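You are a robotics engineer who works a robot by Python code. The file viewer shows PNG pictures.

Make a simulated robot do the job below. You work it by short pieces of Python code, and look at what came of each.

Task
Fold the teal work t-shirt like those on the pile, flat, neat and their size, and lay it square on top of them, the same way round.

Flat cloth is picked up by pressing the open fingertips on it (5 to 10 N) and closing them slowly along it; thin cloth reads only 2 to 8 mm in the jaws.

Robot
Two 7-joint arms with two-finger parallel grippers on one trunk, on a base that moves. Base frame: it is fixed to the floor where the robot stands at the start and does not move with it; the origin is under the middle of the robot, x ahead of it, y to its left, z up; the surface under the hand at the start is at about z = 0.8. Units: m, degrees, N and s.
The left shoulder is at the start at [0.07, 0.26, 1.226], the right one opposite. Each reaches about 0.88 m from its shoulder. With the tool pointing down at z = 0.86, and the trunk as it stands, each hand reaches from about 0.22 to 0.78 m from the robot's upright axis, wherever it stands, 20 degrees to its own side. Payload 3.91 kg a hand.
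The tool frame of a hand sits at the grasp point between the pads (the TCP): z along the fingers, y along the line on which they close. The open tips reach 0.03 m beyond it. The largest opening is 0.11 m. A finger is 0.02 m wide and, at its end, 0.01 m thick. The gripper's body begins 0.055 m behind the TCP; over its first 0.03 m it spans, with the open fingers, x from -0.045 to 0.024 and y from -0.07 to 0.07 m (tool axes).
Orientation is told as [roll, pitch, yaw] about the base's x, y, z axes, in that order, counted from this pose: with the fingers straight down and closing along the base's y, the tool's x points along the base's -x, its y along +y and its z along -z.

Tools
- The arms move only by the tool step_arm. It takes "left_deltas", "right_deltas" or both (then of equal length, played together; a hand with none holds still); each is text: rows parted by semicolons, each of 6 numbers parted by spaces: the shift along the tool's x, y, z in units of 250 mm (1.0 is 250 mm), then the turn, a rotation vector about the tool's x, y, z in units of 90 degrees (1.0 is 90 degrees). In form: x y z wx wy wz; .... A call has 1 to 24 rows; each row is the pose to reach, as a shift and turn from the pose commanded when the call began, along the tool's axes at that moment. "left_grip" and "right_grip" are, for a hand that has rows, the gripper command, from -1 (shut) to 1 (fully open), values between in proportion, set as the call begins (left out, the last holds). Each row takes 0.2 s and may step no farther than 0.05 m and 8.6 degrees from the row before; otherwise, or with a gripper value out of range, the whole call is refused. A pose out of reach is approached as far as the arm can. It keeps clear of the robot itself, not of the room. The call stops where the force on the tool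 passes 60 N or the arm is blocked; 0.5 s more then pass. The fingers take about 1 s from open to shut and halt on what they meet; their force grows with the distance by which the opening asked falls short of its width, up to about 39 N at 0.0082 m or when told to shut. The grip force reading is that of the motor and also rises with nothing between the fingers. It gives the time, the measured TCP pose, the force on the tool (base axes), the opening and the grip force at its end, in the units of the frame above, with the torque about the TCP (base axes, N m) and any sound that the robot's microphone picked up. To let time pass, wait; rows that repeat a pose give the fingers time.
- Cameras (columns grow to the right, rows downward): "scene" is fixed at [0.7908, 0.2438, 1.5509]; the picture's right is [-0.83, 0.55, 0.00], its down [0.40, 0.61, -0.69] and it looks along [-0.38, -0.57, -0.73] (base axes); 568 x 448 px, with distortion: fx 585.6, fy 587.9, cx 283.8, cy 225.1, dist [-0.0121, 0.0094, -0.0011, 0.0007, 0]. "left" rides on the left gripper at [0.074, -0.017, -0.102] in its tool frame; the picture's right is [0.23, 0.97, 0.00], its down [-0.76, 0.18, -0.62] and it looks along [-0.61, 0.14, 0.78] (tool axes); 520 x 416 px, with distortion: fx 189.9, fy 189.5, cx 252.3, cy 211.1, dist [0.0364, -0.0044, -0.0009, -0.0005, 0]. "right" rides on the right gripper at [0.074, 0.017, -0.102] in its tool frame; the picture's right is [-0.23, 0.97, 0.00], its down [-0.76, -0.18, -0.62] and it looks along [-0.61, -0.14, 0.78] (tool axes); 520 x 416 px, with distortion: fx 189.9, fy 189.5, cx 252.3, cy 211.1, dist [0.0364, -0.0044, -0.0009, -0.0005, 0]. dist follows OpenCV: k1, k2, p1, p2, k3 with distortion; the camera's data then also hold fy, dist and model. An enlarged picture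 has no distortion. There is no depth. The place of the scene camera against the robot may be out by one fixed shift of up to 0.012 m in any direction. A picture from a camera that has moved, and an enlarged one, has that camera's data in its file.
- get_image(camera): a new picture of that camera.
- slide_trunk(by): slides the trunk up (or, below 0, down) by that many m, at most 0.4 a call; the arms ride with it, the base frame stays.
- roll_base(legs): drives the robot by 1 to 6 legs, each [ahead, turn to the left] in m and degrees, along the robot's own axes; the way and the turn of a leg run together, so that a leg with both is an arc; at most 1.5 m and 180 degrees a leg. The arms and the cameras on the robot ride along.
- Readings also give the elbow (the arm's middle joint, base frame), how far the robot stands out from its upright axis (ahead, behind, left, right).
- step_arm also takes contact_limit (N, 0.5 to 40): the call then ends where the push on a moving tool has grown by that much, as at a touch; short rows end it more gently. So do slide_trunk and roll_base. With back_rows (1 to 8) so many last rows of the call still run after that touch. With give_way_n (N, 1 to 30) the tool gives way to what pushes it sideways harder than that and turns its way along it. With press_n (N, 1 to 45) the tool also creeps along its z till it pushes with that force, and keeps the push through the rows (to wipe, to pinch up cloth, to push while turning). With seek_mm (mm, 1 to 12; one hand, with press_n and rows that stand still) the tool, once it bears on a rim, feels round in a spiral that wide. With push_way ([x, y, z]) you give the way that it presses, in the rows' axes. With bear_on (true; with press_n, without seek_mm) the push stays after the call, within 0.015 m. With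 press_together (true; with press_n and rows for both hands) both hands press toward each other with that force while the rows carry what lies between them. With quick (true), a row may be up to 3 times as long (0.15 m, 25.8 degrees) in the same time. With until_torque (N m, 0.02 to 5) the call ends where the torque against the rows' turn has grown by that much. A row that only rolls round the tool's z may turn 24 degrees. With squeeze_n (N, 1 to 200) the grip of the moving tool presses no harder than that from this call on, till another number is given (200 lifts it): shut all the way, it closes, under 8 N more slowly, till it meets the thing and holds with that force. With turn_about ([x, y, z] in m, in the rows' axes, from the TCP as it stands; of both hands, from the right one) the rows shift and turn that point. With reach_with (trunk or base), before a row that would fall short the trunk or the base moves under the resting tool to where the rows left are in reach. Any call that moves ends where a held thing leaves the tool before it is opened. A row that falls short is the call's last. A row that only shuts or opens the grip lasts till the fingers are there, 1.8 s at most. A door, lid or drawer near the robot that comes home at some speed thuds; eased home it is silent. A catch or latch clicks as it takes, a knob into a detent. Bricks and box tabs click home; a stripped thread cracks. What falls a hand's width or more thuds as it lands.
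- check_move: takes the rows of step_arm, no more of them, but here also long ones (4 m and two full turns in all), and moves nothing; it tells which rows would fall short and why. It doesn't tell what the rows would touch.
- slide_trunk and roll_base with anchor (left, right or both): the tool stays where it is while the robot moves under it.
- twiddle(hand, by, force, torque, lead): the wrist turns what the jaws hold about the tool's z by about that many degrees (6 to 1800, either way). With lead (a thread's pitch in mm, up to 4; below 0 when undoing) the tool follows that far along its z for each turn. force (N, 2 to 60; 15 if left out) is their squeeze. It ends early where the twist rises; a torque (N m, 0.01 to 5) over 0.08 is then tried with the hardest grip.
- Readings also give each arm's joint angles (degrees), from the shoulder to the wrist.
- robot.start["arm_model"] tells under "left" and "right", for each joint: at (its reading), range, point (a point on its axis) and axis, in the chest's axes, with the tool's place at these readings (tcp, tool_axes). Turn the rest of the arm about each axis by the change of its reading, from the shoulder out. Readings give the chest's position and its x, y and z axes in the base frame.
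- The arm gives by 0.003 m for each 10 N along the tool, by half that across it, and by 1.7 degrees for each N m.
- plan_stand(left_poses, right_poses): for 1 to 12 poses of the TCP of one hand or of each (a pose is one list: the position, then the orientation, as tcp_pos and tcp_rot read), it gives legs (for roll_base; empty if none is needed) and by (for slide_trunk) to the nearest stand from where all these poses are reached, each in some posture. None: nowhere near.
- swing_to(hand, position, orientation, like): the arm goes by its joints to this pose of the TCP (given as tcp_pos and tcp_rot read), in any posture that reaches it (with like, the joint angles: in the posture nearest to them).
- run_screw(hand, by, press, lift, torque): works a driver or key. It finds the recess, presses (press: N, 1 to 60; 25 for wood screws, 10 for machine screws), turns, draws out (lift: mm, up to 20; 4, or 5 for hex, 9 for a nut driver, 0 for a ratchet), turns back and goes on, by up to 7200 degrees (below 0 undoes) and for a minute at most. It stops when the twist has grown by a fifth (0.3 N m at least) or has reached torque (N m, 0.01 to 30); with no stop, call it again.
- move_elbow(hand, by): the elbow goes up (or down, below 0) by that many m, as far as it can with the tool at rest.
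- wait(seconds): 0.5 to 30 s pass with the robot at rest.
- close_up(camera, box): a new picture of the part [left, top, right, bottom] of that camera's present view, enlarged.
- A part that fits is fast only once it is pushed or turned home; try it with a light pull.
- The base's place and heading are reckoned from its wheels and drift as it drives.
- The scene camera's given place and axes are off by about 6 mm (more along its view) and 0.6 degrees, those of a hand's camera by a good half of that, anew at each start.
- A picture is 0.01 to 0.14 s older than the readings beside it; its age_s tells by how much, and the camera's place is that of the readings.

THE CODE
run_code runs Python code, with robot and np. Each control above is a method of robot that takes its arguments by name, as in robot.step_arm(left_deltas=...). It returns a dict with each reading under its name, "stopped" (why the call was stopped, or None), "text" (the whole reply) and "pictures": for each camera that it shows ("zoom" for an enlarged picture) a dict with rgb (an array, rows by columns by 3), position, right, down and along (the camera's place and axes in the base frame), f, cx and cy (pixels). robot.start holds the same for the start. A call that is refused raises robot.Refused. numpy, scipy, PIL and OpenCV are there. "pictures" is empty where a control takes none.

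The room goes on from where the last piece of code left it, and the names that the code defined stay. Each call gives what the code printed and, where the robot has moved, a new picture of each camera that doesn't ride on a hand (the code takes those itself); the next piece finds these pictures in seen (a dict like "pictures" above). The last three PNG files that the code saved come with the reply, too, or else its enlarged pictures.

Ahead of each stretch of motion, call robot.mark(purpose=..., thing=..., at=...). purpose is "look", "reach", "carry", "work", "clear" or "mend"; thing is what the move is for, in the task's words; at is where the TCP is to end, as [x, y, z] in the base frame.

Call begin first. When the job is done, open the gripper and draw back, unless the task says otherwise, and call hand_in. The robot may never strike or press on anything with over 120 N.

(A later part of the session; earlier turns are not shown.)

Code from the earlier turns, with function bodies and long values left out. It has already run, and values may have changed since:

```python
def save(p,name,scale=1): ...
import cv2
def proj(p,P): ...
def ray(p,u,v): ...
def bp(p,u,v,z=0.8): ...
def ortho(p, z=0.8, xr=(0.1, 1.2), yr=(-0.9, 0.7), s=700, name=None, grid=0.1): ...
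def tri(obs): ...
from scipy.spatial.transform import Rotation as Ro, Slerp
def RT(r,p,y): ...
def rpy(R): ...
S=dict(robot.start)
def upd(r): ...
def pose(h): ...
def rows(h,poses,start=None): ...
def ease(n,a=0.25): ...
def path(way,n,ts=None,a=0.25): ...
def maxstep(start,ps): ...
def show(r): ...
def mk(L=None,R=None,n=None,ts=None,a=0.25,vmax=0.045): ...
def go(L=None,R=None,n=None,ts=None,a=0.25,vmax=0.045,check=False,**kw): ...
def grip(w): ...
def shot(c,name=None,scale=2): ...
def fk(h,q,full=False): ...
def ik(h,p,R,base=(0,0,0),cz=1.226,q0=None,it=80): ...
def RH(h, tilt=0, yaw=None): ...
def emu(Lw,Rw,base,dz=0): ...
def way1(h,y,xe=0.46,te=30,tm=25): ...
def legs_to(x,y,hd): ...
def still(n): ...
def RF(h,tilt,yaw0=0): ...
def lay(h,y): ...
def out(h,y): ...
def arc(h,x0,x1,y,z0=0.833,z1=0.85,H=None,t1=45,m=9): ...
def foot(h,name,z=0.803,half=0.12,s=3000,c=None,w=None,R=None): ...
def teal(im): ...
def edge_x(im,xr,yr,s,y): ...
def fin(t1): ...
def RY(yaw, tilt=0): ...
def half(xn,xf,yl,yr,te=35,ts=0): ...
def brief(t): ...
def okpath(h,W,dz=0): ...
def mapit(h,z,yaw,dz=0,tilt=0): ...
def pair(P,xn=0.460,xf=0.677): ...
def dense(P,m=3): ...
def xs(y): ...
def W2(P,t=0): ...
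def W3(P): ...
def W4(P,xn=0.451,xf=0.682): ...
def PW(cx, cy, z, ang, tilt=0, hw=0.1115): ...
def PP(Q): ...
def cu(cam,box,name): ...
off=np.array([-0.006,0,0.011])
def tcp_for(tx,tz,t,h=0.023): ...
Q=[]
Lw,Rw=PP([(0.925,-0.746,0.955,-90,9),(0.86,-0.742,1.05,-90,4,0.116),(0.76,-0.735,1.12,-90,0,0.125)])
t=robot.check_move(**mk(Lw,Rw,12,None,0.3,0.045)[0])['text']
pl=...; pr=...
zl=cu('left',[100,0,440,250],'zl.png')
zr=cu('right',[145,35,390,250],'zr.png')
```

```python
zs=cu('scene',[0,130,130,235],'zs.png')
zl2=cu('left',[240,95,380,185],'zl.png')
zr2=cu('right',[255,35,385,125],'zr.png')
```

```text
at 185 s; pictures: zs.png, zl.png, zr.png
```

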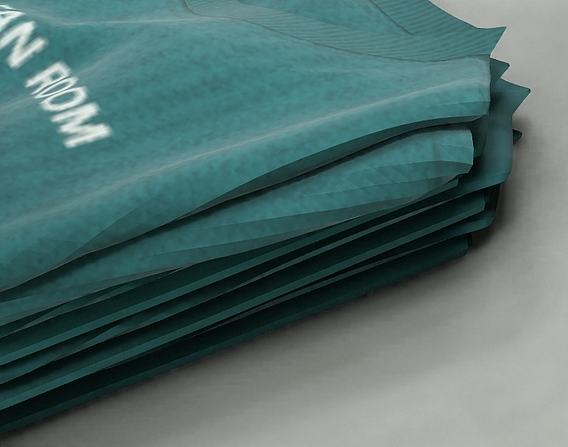

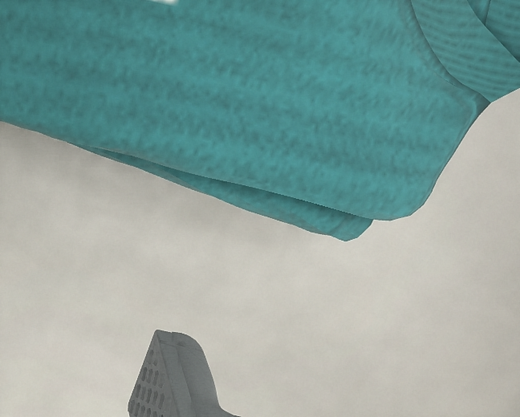

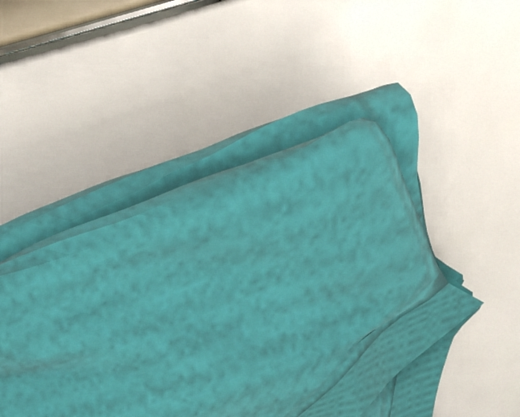

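```python
def corr(p):
    q=dict(p); q['position']=p['position']+off; return q
zsc=corr(zs)
print('hem L corner',tri([(zl2,347,241),(zsc,462,174)]))
print('shoulder L',tri([(zl2,412,214),(zsc,488,110)]))
print('tip L',tri([(zl,437,160),(zsc,505,27)]),tri([(zl,437,160),(zr,462,285)]))
print('M',tri([(zl,288,130),(zsc,110,127)]),tri([(zl,268,127),(zsc,70,148)]))
print('2',tri([(zl,249,84),(zr,264,324)]))
print('scoop',tri([(zl,376,45),(zr,351,238)]))
for z in (0.86,0.87,0.88):
    print(z,'hem R',[bp(zr2,u,v,z).round(3)[:2].tolist() for u,v in((399,84),(300,110),(150,170),(0,226))],'top R',[bp(zr2,u,v,z).round(3)[:2].tolist() for u,v in((368,121),(200,177),(0,265))],'pile tip',bp(zr2,462,274,z).round(3),'my tip',bp(zr2,482,302,z).round(3))
    print(z,'hem L',[bp(zl2,u,v,z).round(3)[:2].tolist() for u,v in((347,241),(250,210),(150,172),(70,144))],'top L',[bp(zl2,u,v,z).round(3)[:2].tolist() for u,v in((385,220),(250,190),(0,122))])
# plane sweep on the overlap
def gray(im): 
    g=cv2.cvtColor(im,cv2.COLOR_RGB2GRAY).astype(np.float32); return cv2.GaussianBlur(g,(0,0),1.5)-cv2.GaussianBlur(g,(0,0),8)
Z=np.arange(0.85,0.92,0.002); C=[]
for z in Z:
    a=gray(ortho(zl,z,(0.55,0.95),(-0.8,-0.58),1000)); b_=gray(ortho(zr,z,(0.55,0.95),(-0.8,-0.58),1000))
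    f=lambda x:cv2.boxFilter(x,-1,(35,35))
    C.append(f(a*b_)/np.sqrt(f(a*a)*f(b_*b_)+1e-6))
C=np.array(C); H=Z[C.argmax(0)]; M=C.max(0)
for i in range(40,380,30): print('%.2f'%(0.95-i/1000),' '.join('%.3f(%.1f)'%(H[i,j],M[i,j]) for j in range(45,190,25)))
```

```text
hem L corner (array([ 0.6086, -0.588 ,  0.8692]), array([0.0058, 0.0058]))
shoulder L (array([ 0.5877, -0.6091,  0.8783]), array([0.0044, 0.0044]))
tip L (array([ 0.5581, -0.6721,  0.8668]), array([0.0024, 0.0024])) (array([ 0.5523, -0.6722,  0.8654]), array([0.0019, 0.0019]))
M (array([ 0.7257, -0.6651,  0.8925]), array([0.0042, 0.0042])) (array([ 0.7437, -0.6633,  0.8905]), array([0.0036, 0.0036]))
2 (array([ 0.7656, -0.6899,  0.8915]), array([0.0005, 0.0005]))
scoop (array([ 0.6576, -0.7433,  0.8442]), array([0.0018, 0.0018]))
0.86 hem R [[0.599, -0.905], [0.633, -0.907], [0.688, -0.902], [0.747, -0.898]] top R [[0.609, -0.897], [0.67, -0.895], [0.75, -0.885]] pile tip [ 0.569 -0.837  0.86 ] my tip [ 0.56  -0.825  0.86 ]
0.86 hem L [[0.598, -0.586], [0.652, -0.59], [0.707, -0.596], [0.747, -0.6]] top L [[0.584, -0.6], [0.656, -0.599], [0.782, -0.602]]
0.87 hem R [[0.603, -0.906], [0.636, -0.907], [0.689, -0.903], [0.747, -0.899]] top R [[0.613, -0.898], [0.672, -0.896], [0.75, -0.887]] pile tip [ 0.574 -0.84   0.87 ] my tip [ 0.565 -0.828  0.87 ]
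0.87 hem L [[0.603, -0.588], [0.656, -0.592], [0.708, -0.599], [0.748, -0.602]] top L [[0.589, -0.602], [0.659, -0.601], [0.781, -0.605]]
0.88 hem R [[0.607, -0.907], [0.639, -0.908], [0.691, -0.904], [0.747, -0.9]] top R [[0.616, -0.899], [0.674, -0.897], [0.75, -0.888]] pile tip [ 0.579 -0.843  0.88 ] my tip [ 0.57  -0.831  0.88 ]
0.88 hem L [[0.608, -0.591], [0.659, -0.595], [0.71, -0.601], [0.749, -0.605]] top L [[0.595, -0.604], [0.663, -0.603], [0.781, -0.607]]
0.91 0.872(0.2) 0.918(0.2) 0.852(0.1) 0.850(0.2) 0.866(0.3) 0.850(0.3)
0.88 0.896(0.4) 0.912(0.3) 0.874(0.2) 0.850(0.2) 0.878(0.1) 0.900(0.1)
0.85 0.892(0.8) 0.872(0.4) 0.868(0.3) 0.860(0.2) 0.872(0.2) 0.882(0.3)
0.82 0.890(0.9) 0.894(0.8) 0.892(0.6) 0.880(0.4) 0.898(0.3) 0.884(0.3)
0.79 0.890(0.9) 0.896(0.8) 0.896(0.9) 0.896(0.9) 0.890(0.2) 0.910(0.3)
0.76 0.890(0.8) 0.860(0.2) 0.894(0.6) 0.894(0.8) 0.876(0.7) 0.898(0.3)
0.73 0.890(0.4) 0.920(0.1) 0.850(-0.0) 0.850(-0.1) 0.882(0.1) 0.886(0.0)
0.70 0.920(0.3) 0.920(0.1) 0.914(-0.0) 0.856(0.1) 0.894(0.3) 0.866(0.4)
0.67 0.890(0.2) 0.884(0.2) 0.914(0.4) 0.892(0.6) 0.882(0.5) 0.866(0.3)
0.64 0.866(0.5) 0.882(0.6) 0.884(0.4) 0.882(0.4) 0.876(0.7) 0.872(0.3)
0.61 0.886(0.8) 0.900(0.8) 0.906(0.8) 0.870(0.6) 0.874(0.6) 0.884(0.7)
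0.58 0.916(0.7) 0.920(0.8) 0.864(0.6) 0.850(0.8) 0.850(1.0) 0.850(0.9)
at 185 s; pictures: none, as the robot has not moved
```

```python
for z in (0.82,0.85,0.88): print(z,'case near',bp(pr,605/2,5/2,z).round(3),'hinge',bp(pr,335/2,85/2,z).round(3),'lid foot',bp(pr,318/2,88/2,z).round(3))
RL=RT(0,0,90); RR=RT(0,0,92)
A_L=[(np.array([0.70,-0.578,1.0]),RL),(np.array([0.662,-0.568,0.925]),RL),(np.array([0.66,-0.569,0.883]),RL)]
A_R=[(np.array([0.70,-0.912,1.0]),RR),(np.array([0.664,-0.925,0.925]),RR),(np.array([0.662,-0.924,0.883]),RR)]
go(L=A_L,R=A_R,n=13,a=0.3,check=True)
B_L=[(np.array([0.66,-0.606,0.895]),RL)];B_R=[(np.array([0.662,-0.894,0.895]),RR)]
print(brief(emu(A_L+B_L,A_R+B_R,S['robot x, y, heading'])))
print(RR[:,1],RR[:,0])
```

```text
0.82 case near [ 0.661 -0.971  0.82 ] hinge [ 0.868 -0.98   0.82 ] lid foot [ 0.881 -0.981  0.82 ]
0.85 case near [ 0.667 -0.968  0.85 ] hinge [ 0.858 -0.976  0.85 ] lid foot [ 0.871 -0.978  0.85 ]
0.88 case near [ 0.673 -0.966  0.88 ] hinge [ 0.849 -0.973  0.88 ] lid foot [ 0.86  -0.974  0.88 ]
13 [[0.03, 0.149], [0.03, 0.551]] every row is in reach
every row is in reach
[-0.99939083 -0.0348995   0.        ] [ 0.0348995  -0.99939083  0.        ]
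at 185 s; pictures: scene
```

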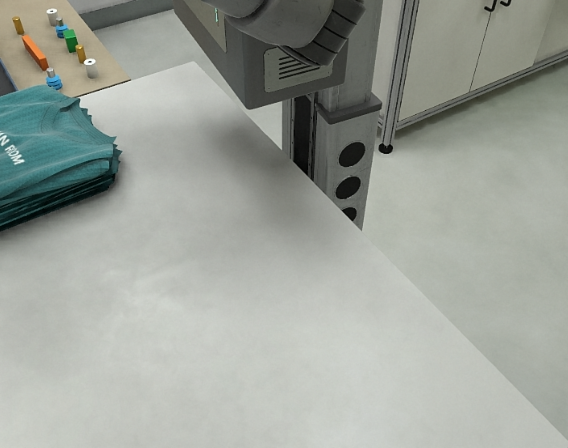

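```python
robot.mark(purpose='reach',thing='teal work t-shirt',at=[0.66,-0.569,0.883])
r=go(L=A_L,R=A_R,n=13,a=0.3,left_grip=grip(0.078),right_grip=grip(0.078))
zs=cu('scene',[0,120,140,235],'zs.png')
pl=shot('left','l.png');pr=shot('right','r.png')
```

```text
t 188.4 stopped None base [0.2639, -0.5607, -8.3] chest [0.2614, -0.5621, 1.2059] out [0.52, 0.28, 0.33, 0.57]
left [0.6589, -0.5688, 0.8827] [0.3, 0.1, 89.9] F [0.0, -0.4, -0.4] open 0.0779 g 0.0 q [100.9, 2.6, -117.6, 116.7, -60.8, -1.7, -60.9] elb [0.737, -0.379, 1.264]
right [0.6619, -0.9243, 0.8836] [0.0, 0.2, 92.1] F [0.2, 0.2, 0.0] open 0.0778 g 0.1 q [102.4, 41.9, -122.9, 118.1, -64.3, -3.0, 62.6] elb [0.553, -1.103, 1.254]
["left joints allow a turn about the tool's z of: [110.0, -230.0]", "right joints allow a turn about the tool's z of: [110.0, -230.0]"]
at 188 s; pictures: scene, zs.png, l.png, r.png
```

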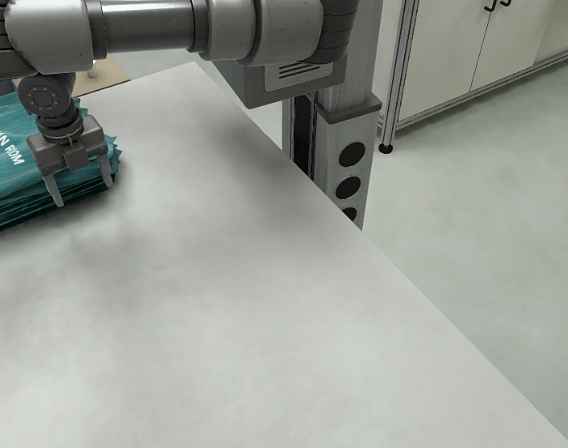

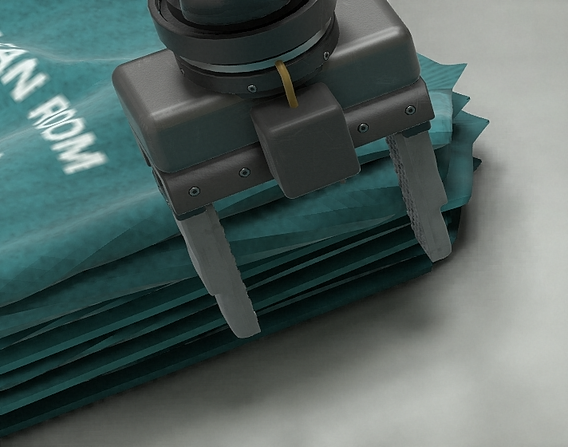

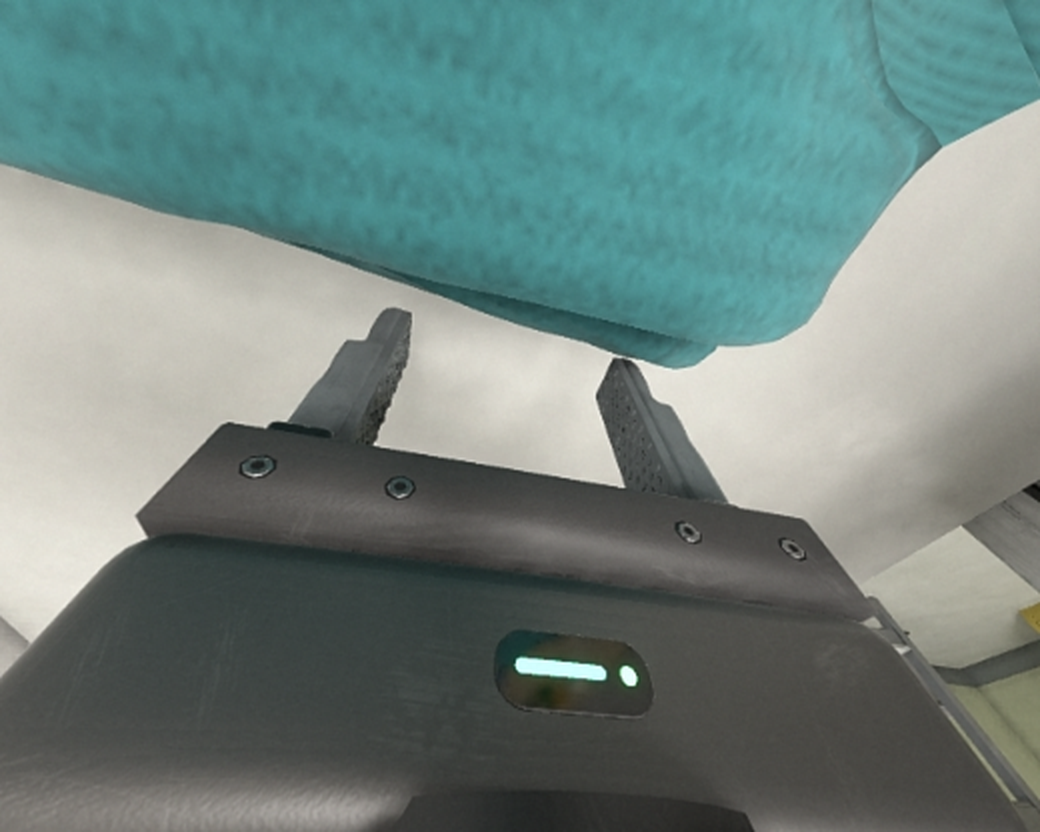

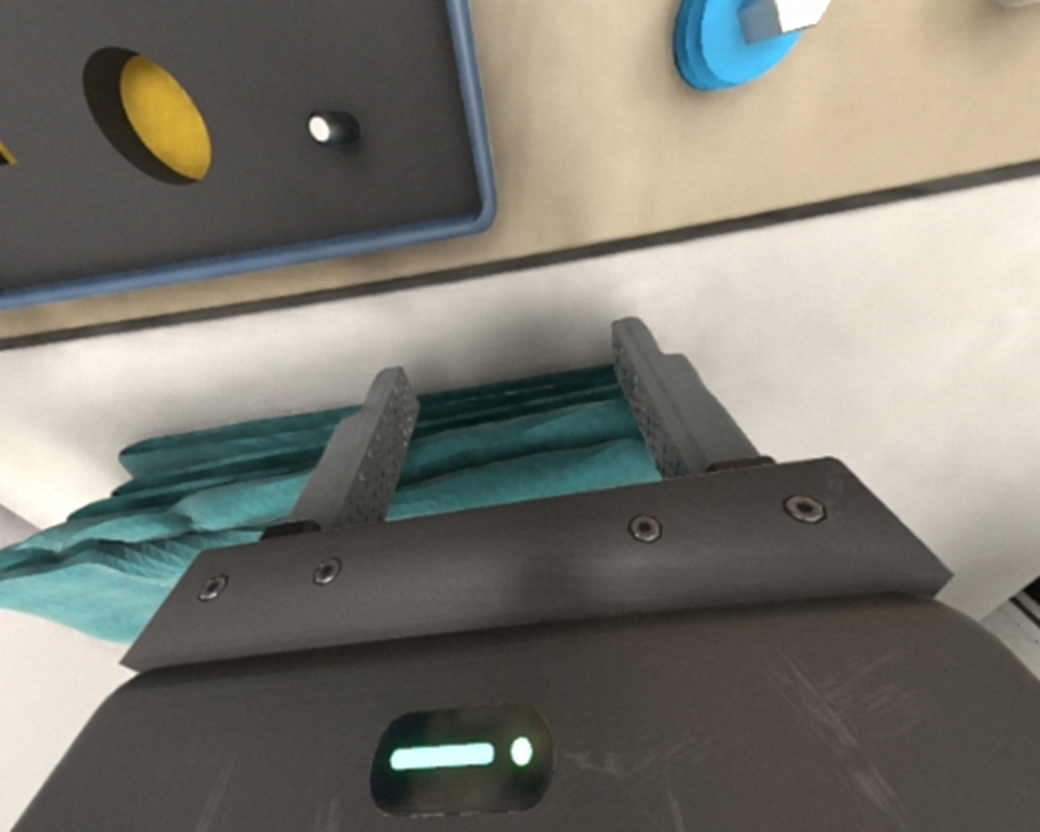

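```python
print('hem L corner',tri([(zl2,347,241),(pl,680/2,368/2)]))
print('shoulder L',tri([(zl2,412,214),(pl,808/2,322/2)]))
for z in (0.86,0.87,0.88,0.89):
    print(z,[bp(pl,u/2,v/2,z).round(3)[:2].tolist() for u,v in((680,368),(600,352),(450,299),(290,243),(720,346),(500,297),(240,227),(0,165))])
zl3=cu('left',[150,90,420,230],'zl.png'); zr3=cu('right',[40,150,360,290],'zr.png')
```

```text
hem L corner (array([ 0.5989, -0.5875,  0.8642]), array([0.0011, 0.0011]))
shoulder L (array([ 0.5892, -0.6156,  0.8899]), array([0.0036, 0.0036]))
0.86 [[0.595, -0.586], [0.627, -0.586], [0.683, -0.593], [0.732, -0.599], [0.586, -0.598], [0.667, -0.598], [0.746, -0.6], [0.802, -0.601]]
0.87 [[0.602, -0.591], [0.631, -0.591], [0.683, -0.597], [0.728, -0.603], [0.593, -0.601], [0.668, -0.601], [0.74, -0.604], [0.792, -0.604]]
0.88 [[0.608, -0.595], [0.635, -0.595], [0.682, -0.601], [0.723, -0.606], [0.6, -0.605], [0.669, -0.605], [0.735, -0.607], [0.782, -0.608]]
0.89 [[0.615, -0.6], [0.639, -0.6], [0.682, -0.605], [0.719, -0.61], [0.608, -0.608], [0.669, -0.609], [0.729, -0.611], [0.772, -0.611]]
at 188 s; pictures: zl.png, zr.png
```

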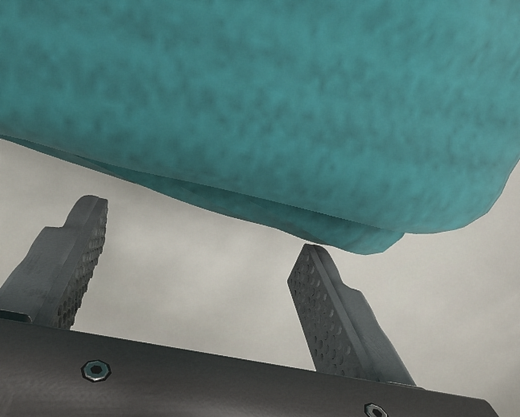

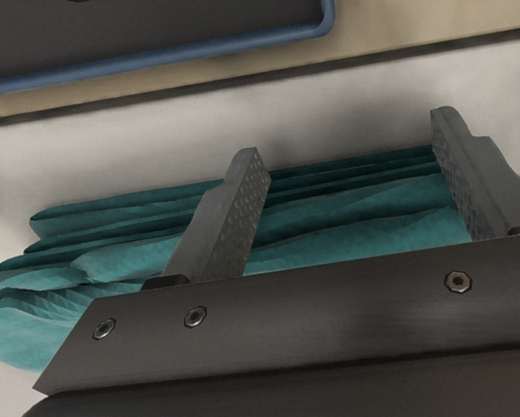

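```python
B_L=[(np.array([0.659,-0.584,0.886]),RL),(np.array([0.659,-0.606,0.897]),RL)]
B_R=[(np.array([0.662,-0.912,0.887]),RR),(np.array([0.662,-0.895,0.897]),RR)]
robot.mark(purpose='work',thing='teal work t-shirt',at=[0.659,-0.606,0.897])
r=go(L=B_L,R=B_R,n=9,a=0.3)
zs=cu('scene',[0,70,160,235],'zs.png')
pl=shot('left','l.png');pr=shot('right','r.png')
```

```text
t 190.5 stopped None base [0.2639, -0.5607, -8.3] chest [0.2614, -0.5624, 1.2059] out [0.51, 0.28, 0.32, 0.55]
left [0.6595, -0.6065, 0.8976] [-0.4, 0.0, 89.9] F [-0.1, -0.1, -0.3] open 0.0779 g 0.0 q [102.2, -2.3, -115.0, 112.1, -62.2, 1.9, -59.7] elb [0.729, -0.411, 1.273]
right [0.662, -0.8951, 0.8966] [0.4, -0.1, 92.0] F [0.2, -0.2, 0.0] open 0.0778 g 0.1 q [103.1, 38.3, -120.7, 120.0, -65.6, -1.6, 68.3] elb [0.568, -1.085, 1.262]
["left joints allow a turn about the tool's z of: [120.0, -230.0]", "right joints allow a turn about the tool's z of: [100.0, -240.0]"]
at 191 s; pictures: scene, zs.png, l.png, r.png
```

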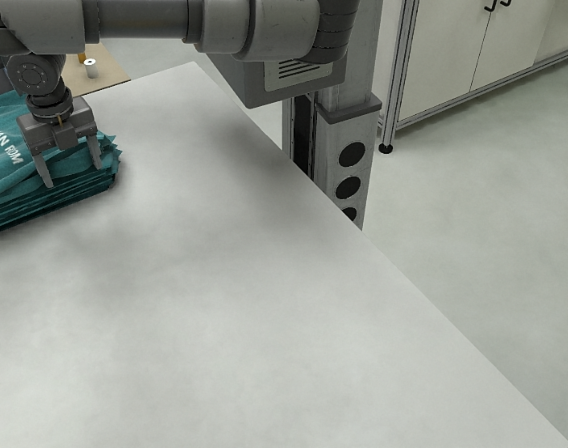

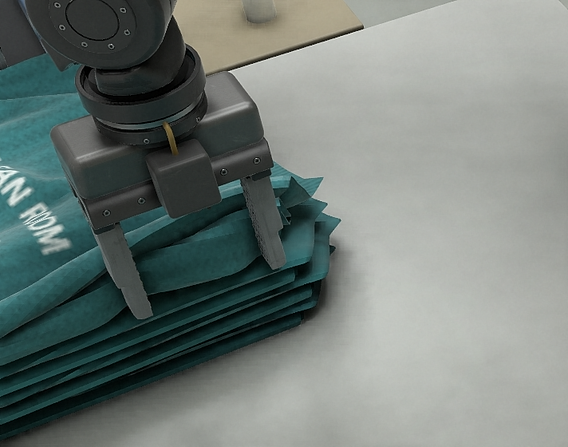

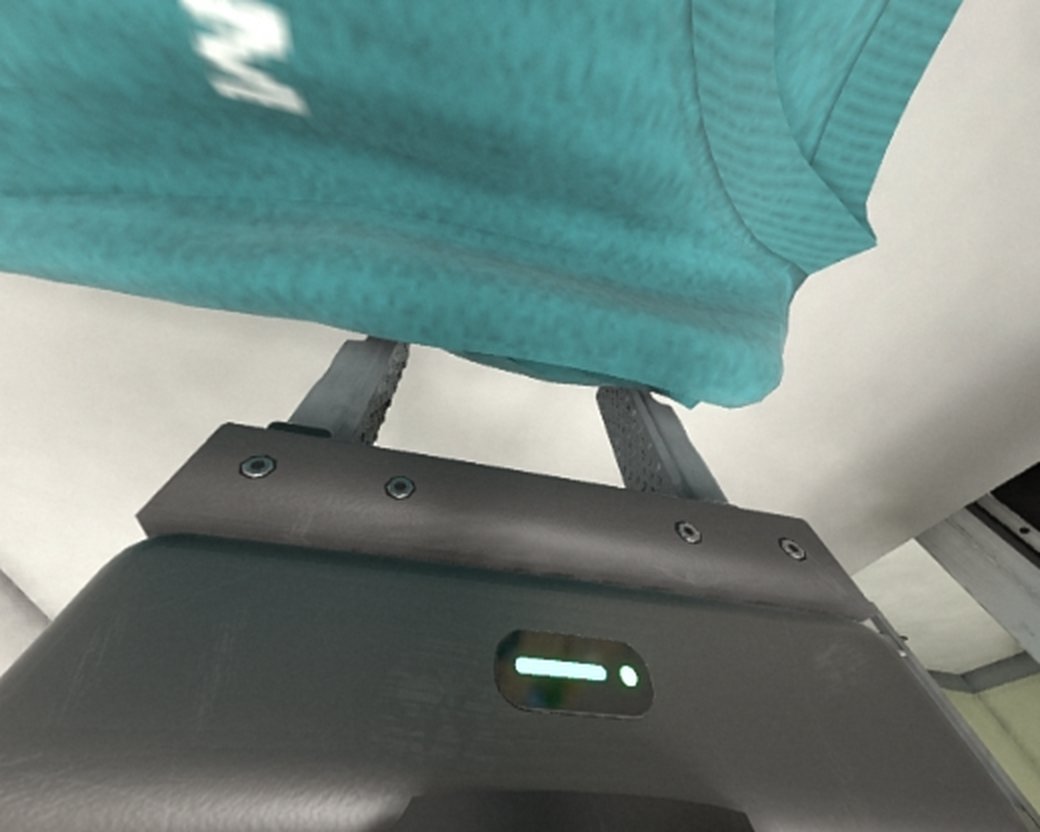

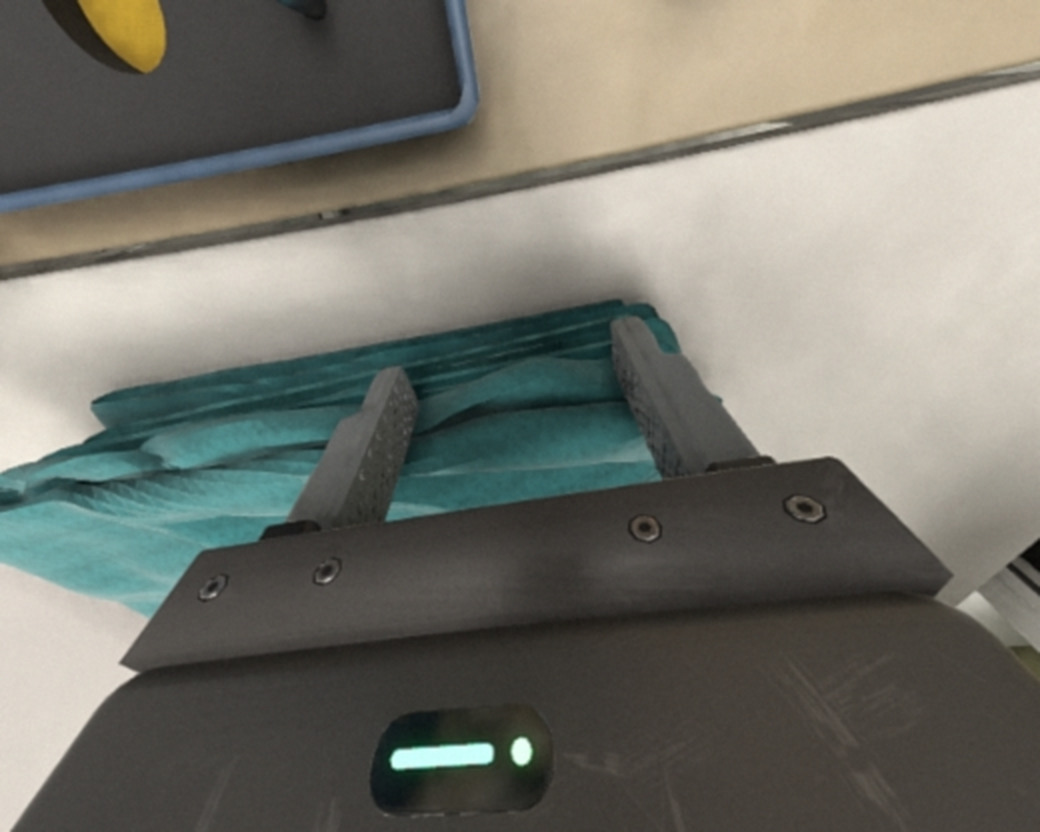

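```python
C_L=[(np.array([0.659,-0.578,0.903]),RL)]
C_R=[(np.array([0.662,-0.921,0.903]),RR)]
robot.mark(purpose='clear',thing='teal work t-shirt',at=[0.659,-0.578,0.903])
r=go(L=C_L,R=C_R,n=4,a=0.3)
zs=cu('scene',[0,70,160,235],'zs.png')
pl=shot('left','l.png');pr=shot('right','r.png')
for z in (0.87,0.885): pass
```

```text
t 191.9 stopped None base [0.2639, -0.5607, -8.3] chest [0.2615, -0.5623, 1.2059] out [0.51, 0.28, 0.33, 0.57]
left [0.6589, -0.5778, 0.9034] [0.3, 0.2, 90.4] F [0.1, 0.0, -0.2] open 0.0779 g 0.0 q [102.9, 2.1, -115.0, 116.9, -62.2, 1.1, -59.3] elb [0.734, -0.382, 1.278]
right [0.6623, -0.9207, 0.9025] [-0.3, -0.2, 92.0] F [0.1, 0.5, 0.0] open 0.0778 g 0.0 q [104.3, 42.4, -121.1, 119.6, -66.0, -1.2, 63.9] elb [0.549, -1.105, 1.264]
["left joints allow a turn about the tool's z of: [110.0, -230.0]", "right joints allow a turn about the tool's z of: [110.0, -240.0]"]
at 192 s; pictures: scene, zs.png, l.png, r.png
```

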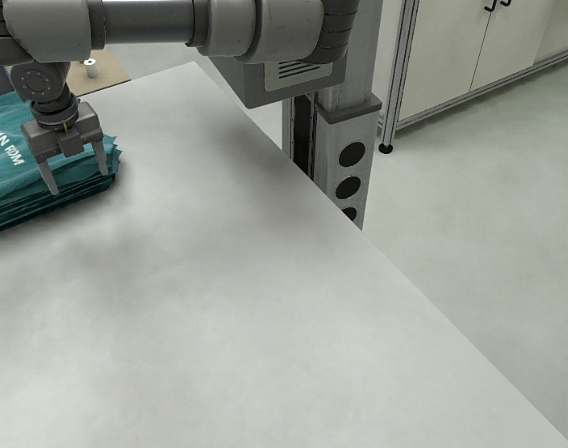

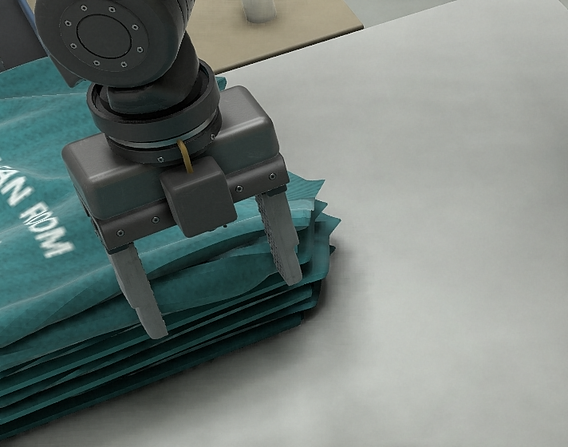

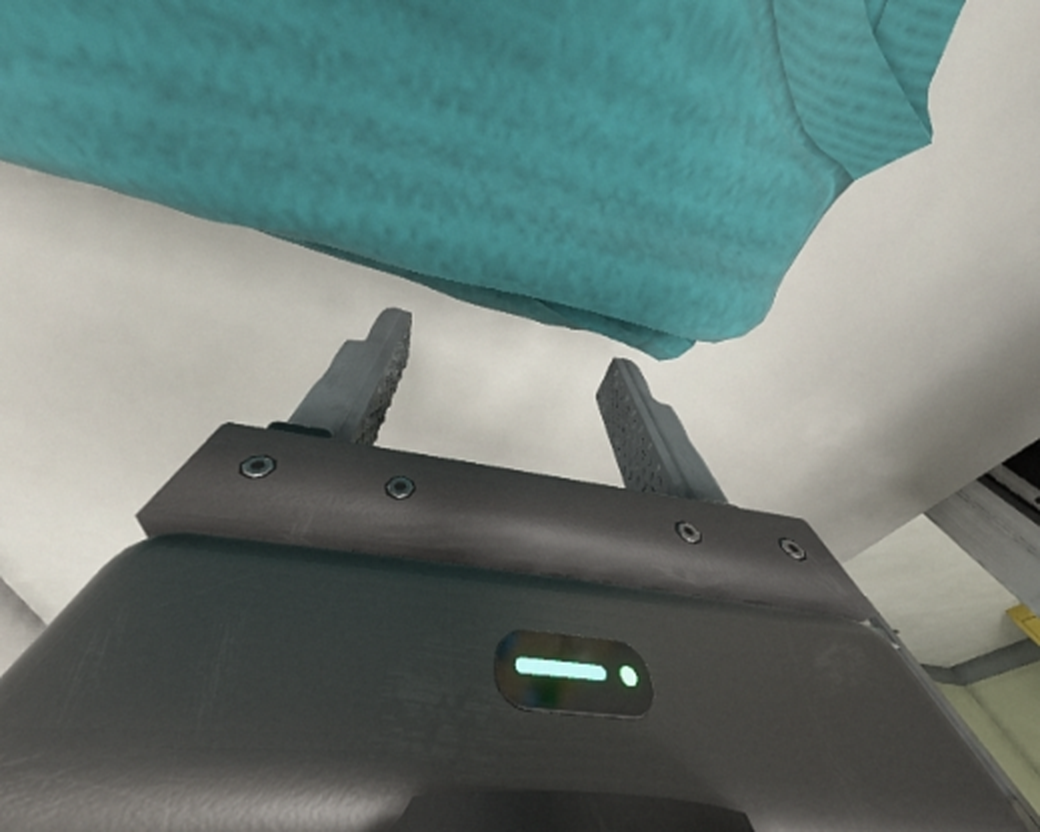

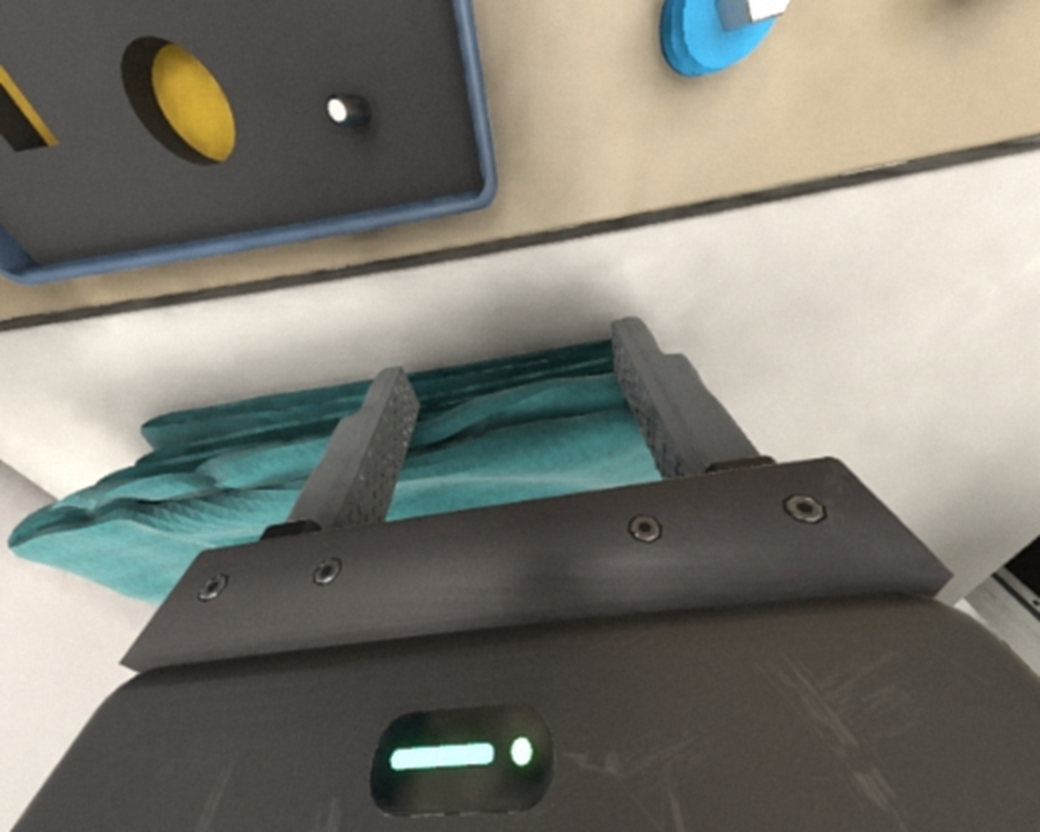

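```python
for z in (0.865,0.875,0.885):
    print(z,'hem',[bp(pl,u/2,v/2,z).round(3)[:2].tolist() for u,v in((665,360),(600,336),(520,316),(450,295),(290,243))],'top',[bp(pl,u/2,v/2,z).round(3)[:2].tolist() for u,v in((715,342),(540,299),(240,227),(0,160))])
zs2=cu('scene',[60,130,130,200],'zs2.png')
zl4=cu('left',[230,110,400,210],'zl.png')
zr4=cu('right',[180,150,340,250],'zr.png')
```

```text
0.865 hem [[0.593, -0.591], [0.624, -0.595], [0.657, -0.596], [0.685, -0.597], [0.739, -0.602]] top [[0.578, -0.603], [0.652, -0.604], [0.755, -0.603], [0.818, -0.605]]
0.875 hem [[0.599, -0.595], [0.628, -0.599], [0.659, -0.6], [0.684, -0.601], [0.735, -0.606]] top [[0.585, -0.606], [0.653, -0.607], [0.749, -0.607], [0.808, -0.608]]
0.885 hem [[0.605, -0.6], [0.631, -0.603], [0.66, -0.604], [0.684, -0.605], [0.731, -0.609]] top [[0.592, -0.61], [0.655, -0.611], [0.744, -0.61], [0.798, -0.612]]
at 192 s; pictures: zs2.png, zl.png, zr.png
```

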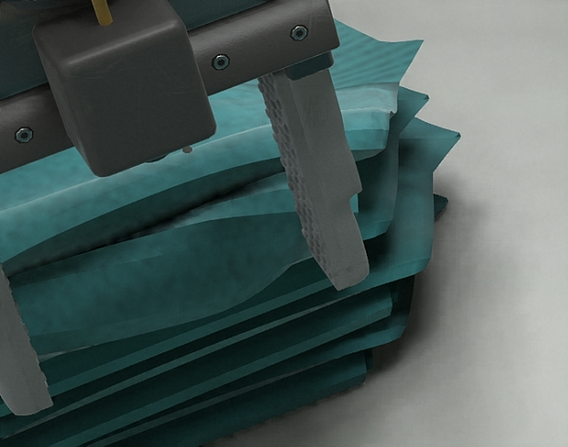

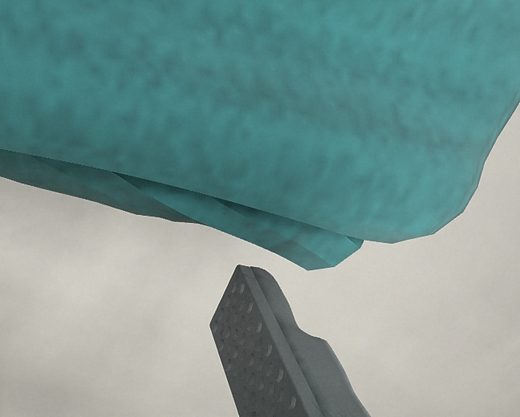

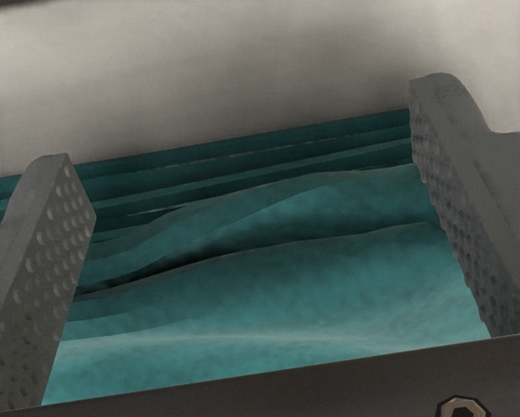

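```python
for z in (0.86,0.868,0.876):
    print(z,'before',[bp(zr3,u,v,z).round(3)[:2].tolist() for u,v in((435,174),(380,183),(300,205))],'after',[bp(zr4,u,v,z).round(3)[:2].tolist() for u,v in((412,165),(310,172),(220,194),(110,250))])
for z in (0.878,0.886):
    print(z,'top before',[bp(zr3,u,v,z).round(3)[:2].tolist() for u,v in((448,207),(380,218),(260,246))],'after',[bp(zr4,u,v,z).round(3)[:2].tolist() for u,v in((432,223),(300,240),(90,295))])
print('hem L now',tri([(zl4,312,269),(corr(zs2),357,200)]))
```

```text
0.86 before [[0.621, -0.904], [0.647, -0.903], [0.69, -0.897]] after [[0.619, -0.899], [0.646, -0.902], [0.672, -0.9], [0.708, -0.886]]
0.868 before [[0.622, -0.91], [0.647, -0.909], [0.687, -0.904]] after [[0.62, -0.904], [0.646, -0.907], [0.67, -0.905], [0.705, -0.892]]
0.876 before [[0.624, -0.916], [0.647, -0.915], [0.685, -0.91]] after [[0.622, -0.91], [0.646, -0.913], [0.669, -0.91], [0.702, -0.898]]
0.878 top before [[0.619, -0.898], [0.65, -0.897], [0.711, -0.889]] after [[0.617, -0.893], [0.651, -0.894], [0.712, -0.885]]
0.886 top before [[0.621, -0.905], [0.65, -0.904], [0.706, -0.897]] after [[0.619, -0.899], [0.651, -0.9], [0.708, -0.892]]
hem L now (array([ 0.6057, -0.5972,  0.8799]), array([0.002, 0.002]))
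at 192 s; pictures: none, as the robot has not moved
```

```python
def side(h,x,ylead,zlead,t):
    # pose whose leading lower finger corner is at (ylead,zlead); tips lean inward by t
    sg=-1 if h=='left' else 1          # inward direction in y
    R=Ro.from_euler('x',sg*t,degrees=True).as_matrix()@RT(0,0,90 if h=='left' else 91)
    f=R[:,2]; w=R[:,0]*(1 if h=='left' else -1)
    p=np.array([x,ylead,zlead])-0.03*f-0.01*w; p[0]=x
    return p,R
D_L=[side('left',0.636,-0.586,0.861,14),side('left',0.632,-0.600,0.862,20),side('left',0.632,-0.628,0.869,20)]
D_R=[side('right',0.640,-0.913,0.861,14),side('right',0.637,-0.902,0.862,20),side('right',0.637,-0.875,0.869,20)]
for p,R in D_L+D_R: print(p.round(3),R[:,2].round(2))
t=robot.check_move(**mk(D_L,D_R,14,np.array([0,1.2,1.8,3]),0.25,0.045)[0])['text']; print(t)
if 'every row is in reach' in t:
    robot.mark(purpose='work',thing='teal work t-shirt',at=D_L[-1][0].round(3).tolist())
    r=go(L=D_L,R=D_R,n=14,ts=np.array([0,1.2,1.8,3]),a=0.25,left_grip=grip(0.04),right_grip=grip(0.04))
    zs=cu('scene',[0,70,160,235],'zs.png')
    pl=shot('left','l.png');pr=shot('right','r.png')
```

```text
[ 0.636 -0.569  0.888] [ 0.   -0.24 -0.97]
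[ 0.632 -0.58   0.887] [ 0.   -0.34 -0.94]
[ 0.632 -0.608  0.894] [ 0.   -0.34 -0.94]
[ 0.64  -0.93   0.888] [ 0.    0.24 -0.97]
[ 0.637 -0.922  0.887] [ 0.    0.34 -0.94]
[ 0.637 -0.895  0.894] [ 0.    0.34 -0.94]
every row is in reach
t 195.0 stopped None base [0.2639, -0.5607, -8.3] chest [0.2613, -0.5624, 1.2055] out [0.51, 0.28, 0.38, 0.63]
left [0.632, -0.6087, 0.8934] [0.0, 19.8, 90.0] F [-0.2, -0.2, -0.4] open 0.0403 g 0.0 q [95.9, 9.8, -112.6, 125.0, -51.2, -17.0, -62.9] elb [0.746, -0.3331, 1.232]
right [0.6368, -0.8947, 0.8945] [-0.1, -19.7, 90.9] F [0.5, -0.3, -0.1] open 0.0387 g 0.2 q [99.4, 53.8, -118.2, 121.4, -53.1, 5.2, 56.1] elb [0.494, -1.151, 1.231]
["left joints allow a turn about the tool's z of: [110.0, -230.0]", "right joints allow a turn about the tool's z of: [110.0, -230.0]"]
at 195 s; pictures: scene, zs.png, l.png, r.png
```

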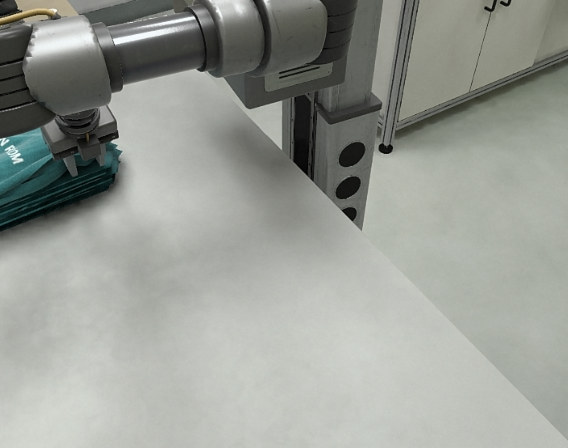

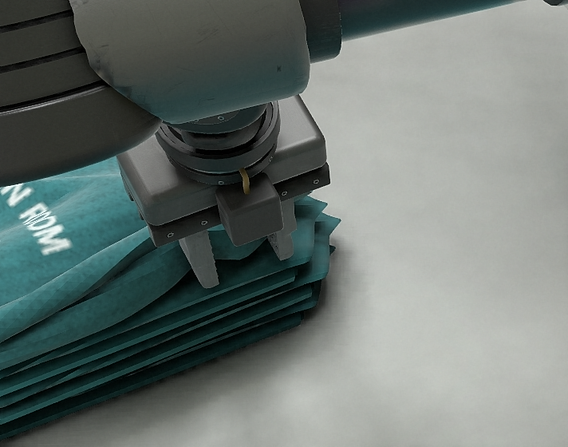

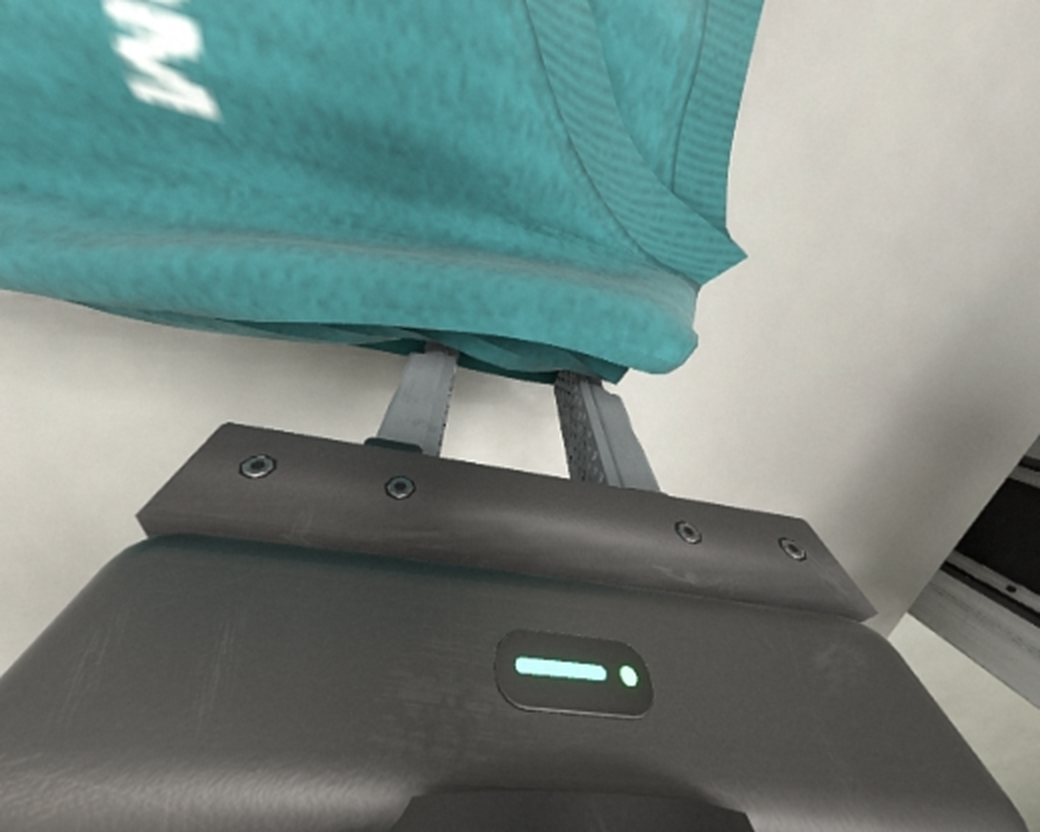

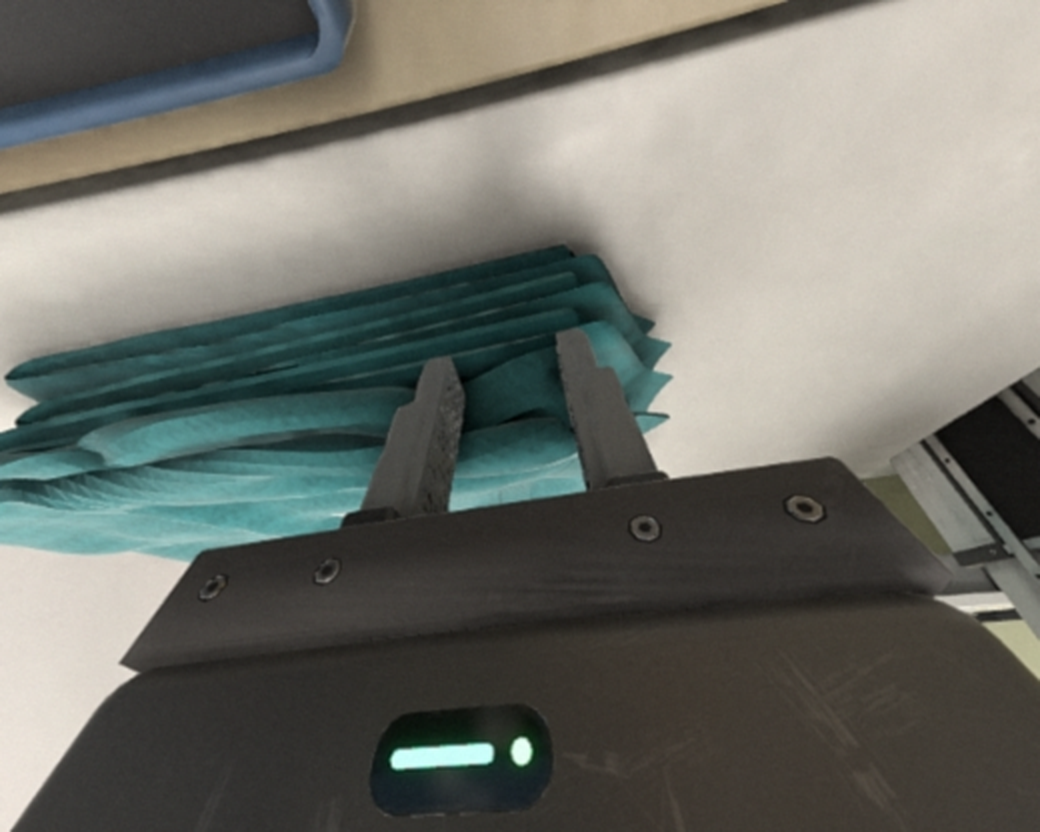

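```python
E_L=[side('left',0.633,-0.600,0.872,19),side('left',0.640,-0.585,0.90,13),side('left',0.66,-0.585,0.96,4)]
E_R=[side('right',0.638,-0.902,0.872,19),side('right',0.644,-0.914,0.90,13),side('right',0.665,-0.895,0.96,4)]
robot.mark(purpose='clear',thing='teal work t-shirt',at=E_L[-1][0].round(3).tolist())
r=go(L=E_L,R=E_R,n=9,a=0.3)
zs=cu('scene',[0,70,160,235],'zs.png')
pl=shot('left','l.png');pr=shot('right','r.png')
```

```text
t 197.5 stopped None base [0.2638, -0.5607, -8.3] chest [0.2616, -0.5621, 1.2069] out [0.51, 0.28, 0.36, 0.58]
left [0.6606, -0.5722, 0.9889] [0.0, 4.1, 90.1] F [0.0, -0.1, 0.1] open 0.0403 g 0.0 q [113.1, 7.8, -109.0, 123.1, -61.1, 8.7, -57.2] elb [0.72, -0.343, 1.347]
right [0.6647, -0.9073, 0.989] [-0.2, -3.9, 90.9] F [0.2, 0.2, -0.1] open 0.0387 g 0.0 q [114.2, 44.3, -115.8, 122.6, -70.0, 11.2, 67.4] elb [0.526, -1.11, 1.314]
["left joints allow a turn about the tool's z of: [110.0, -230.0]", "right joints allow a turn about the tool's z of: [100.0, -240.0]"]
at 198 s; pictures: scene, zs.png, l.png, r.png
```

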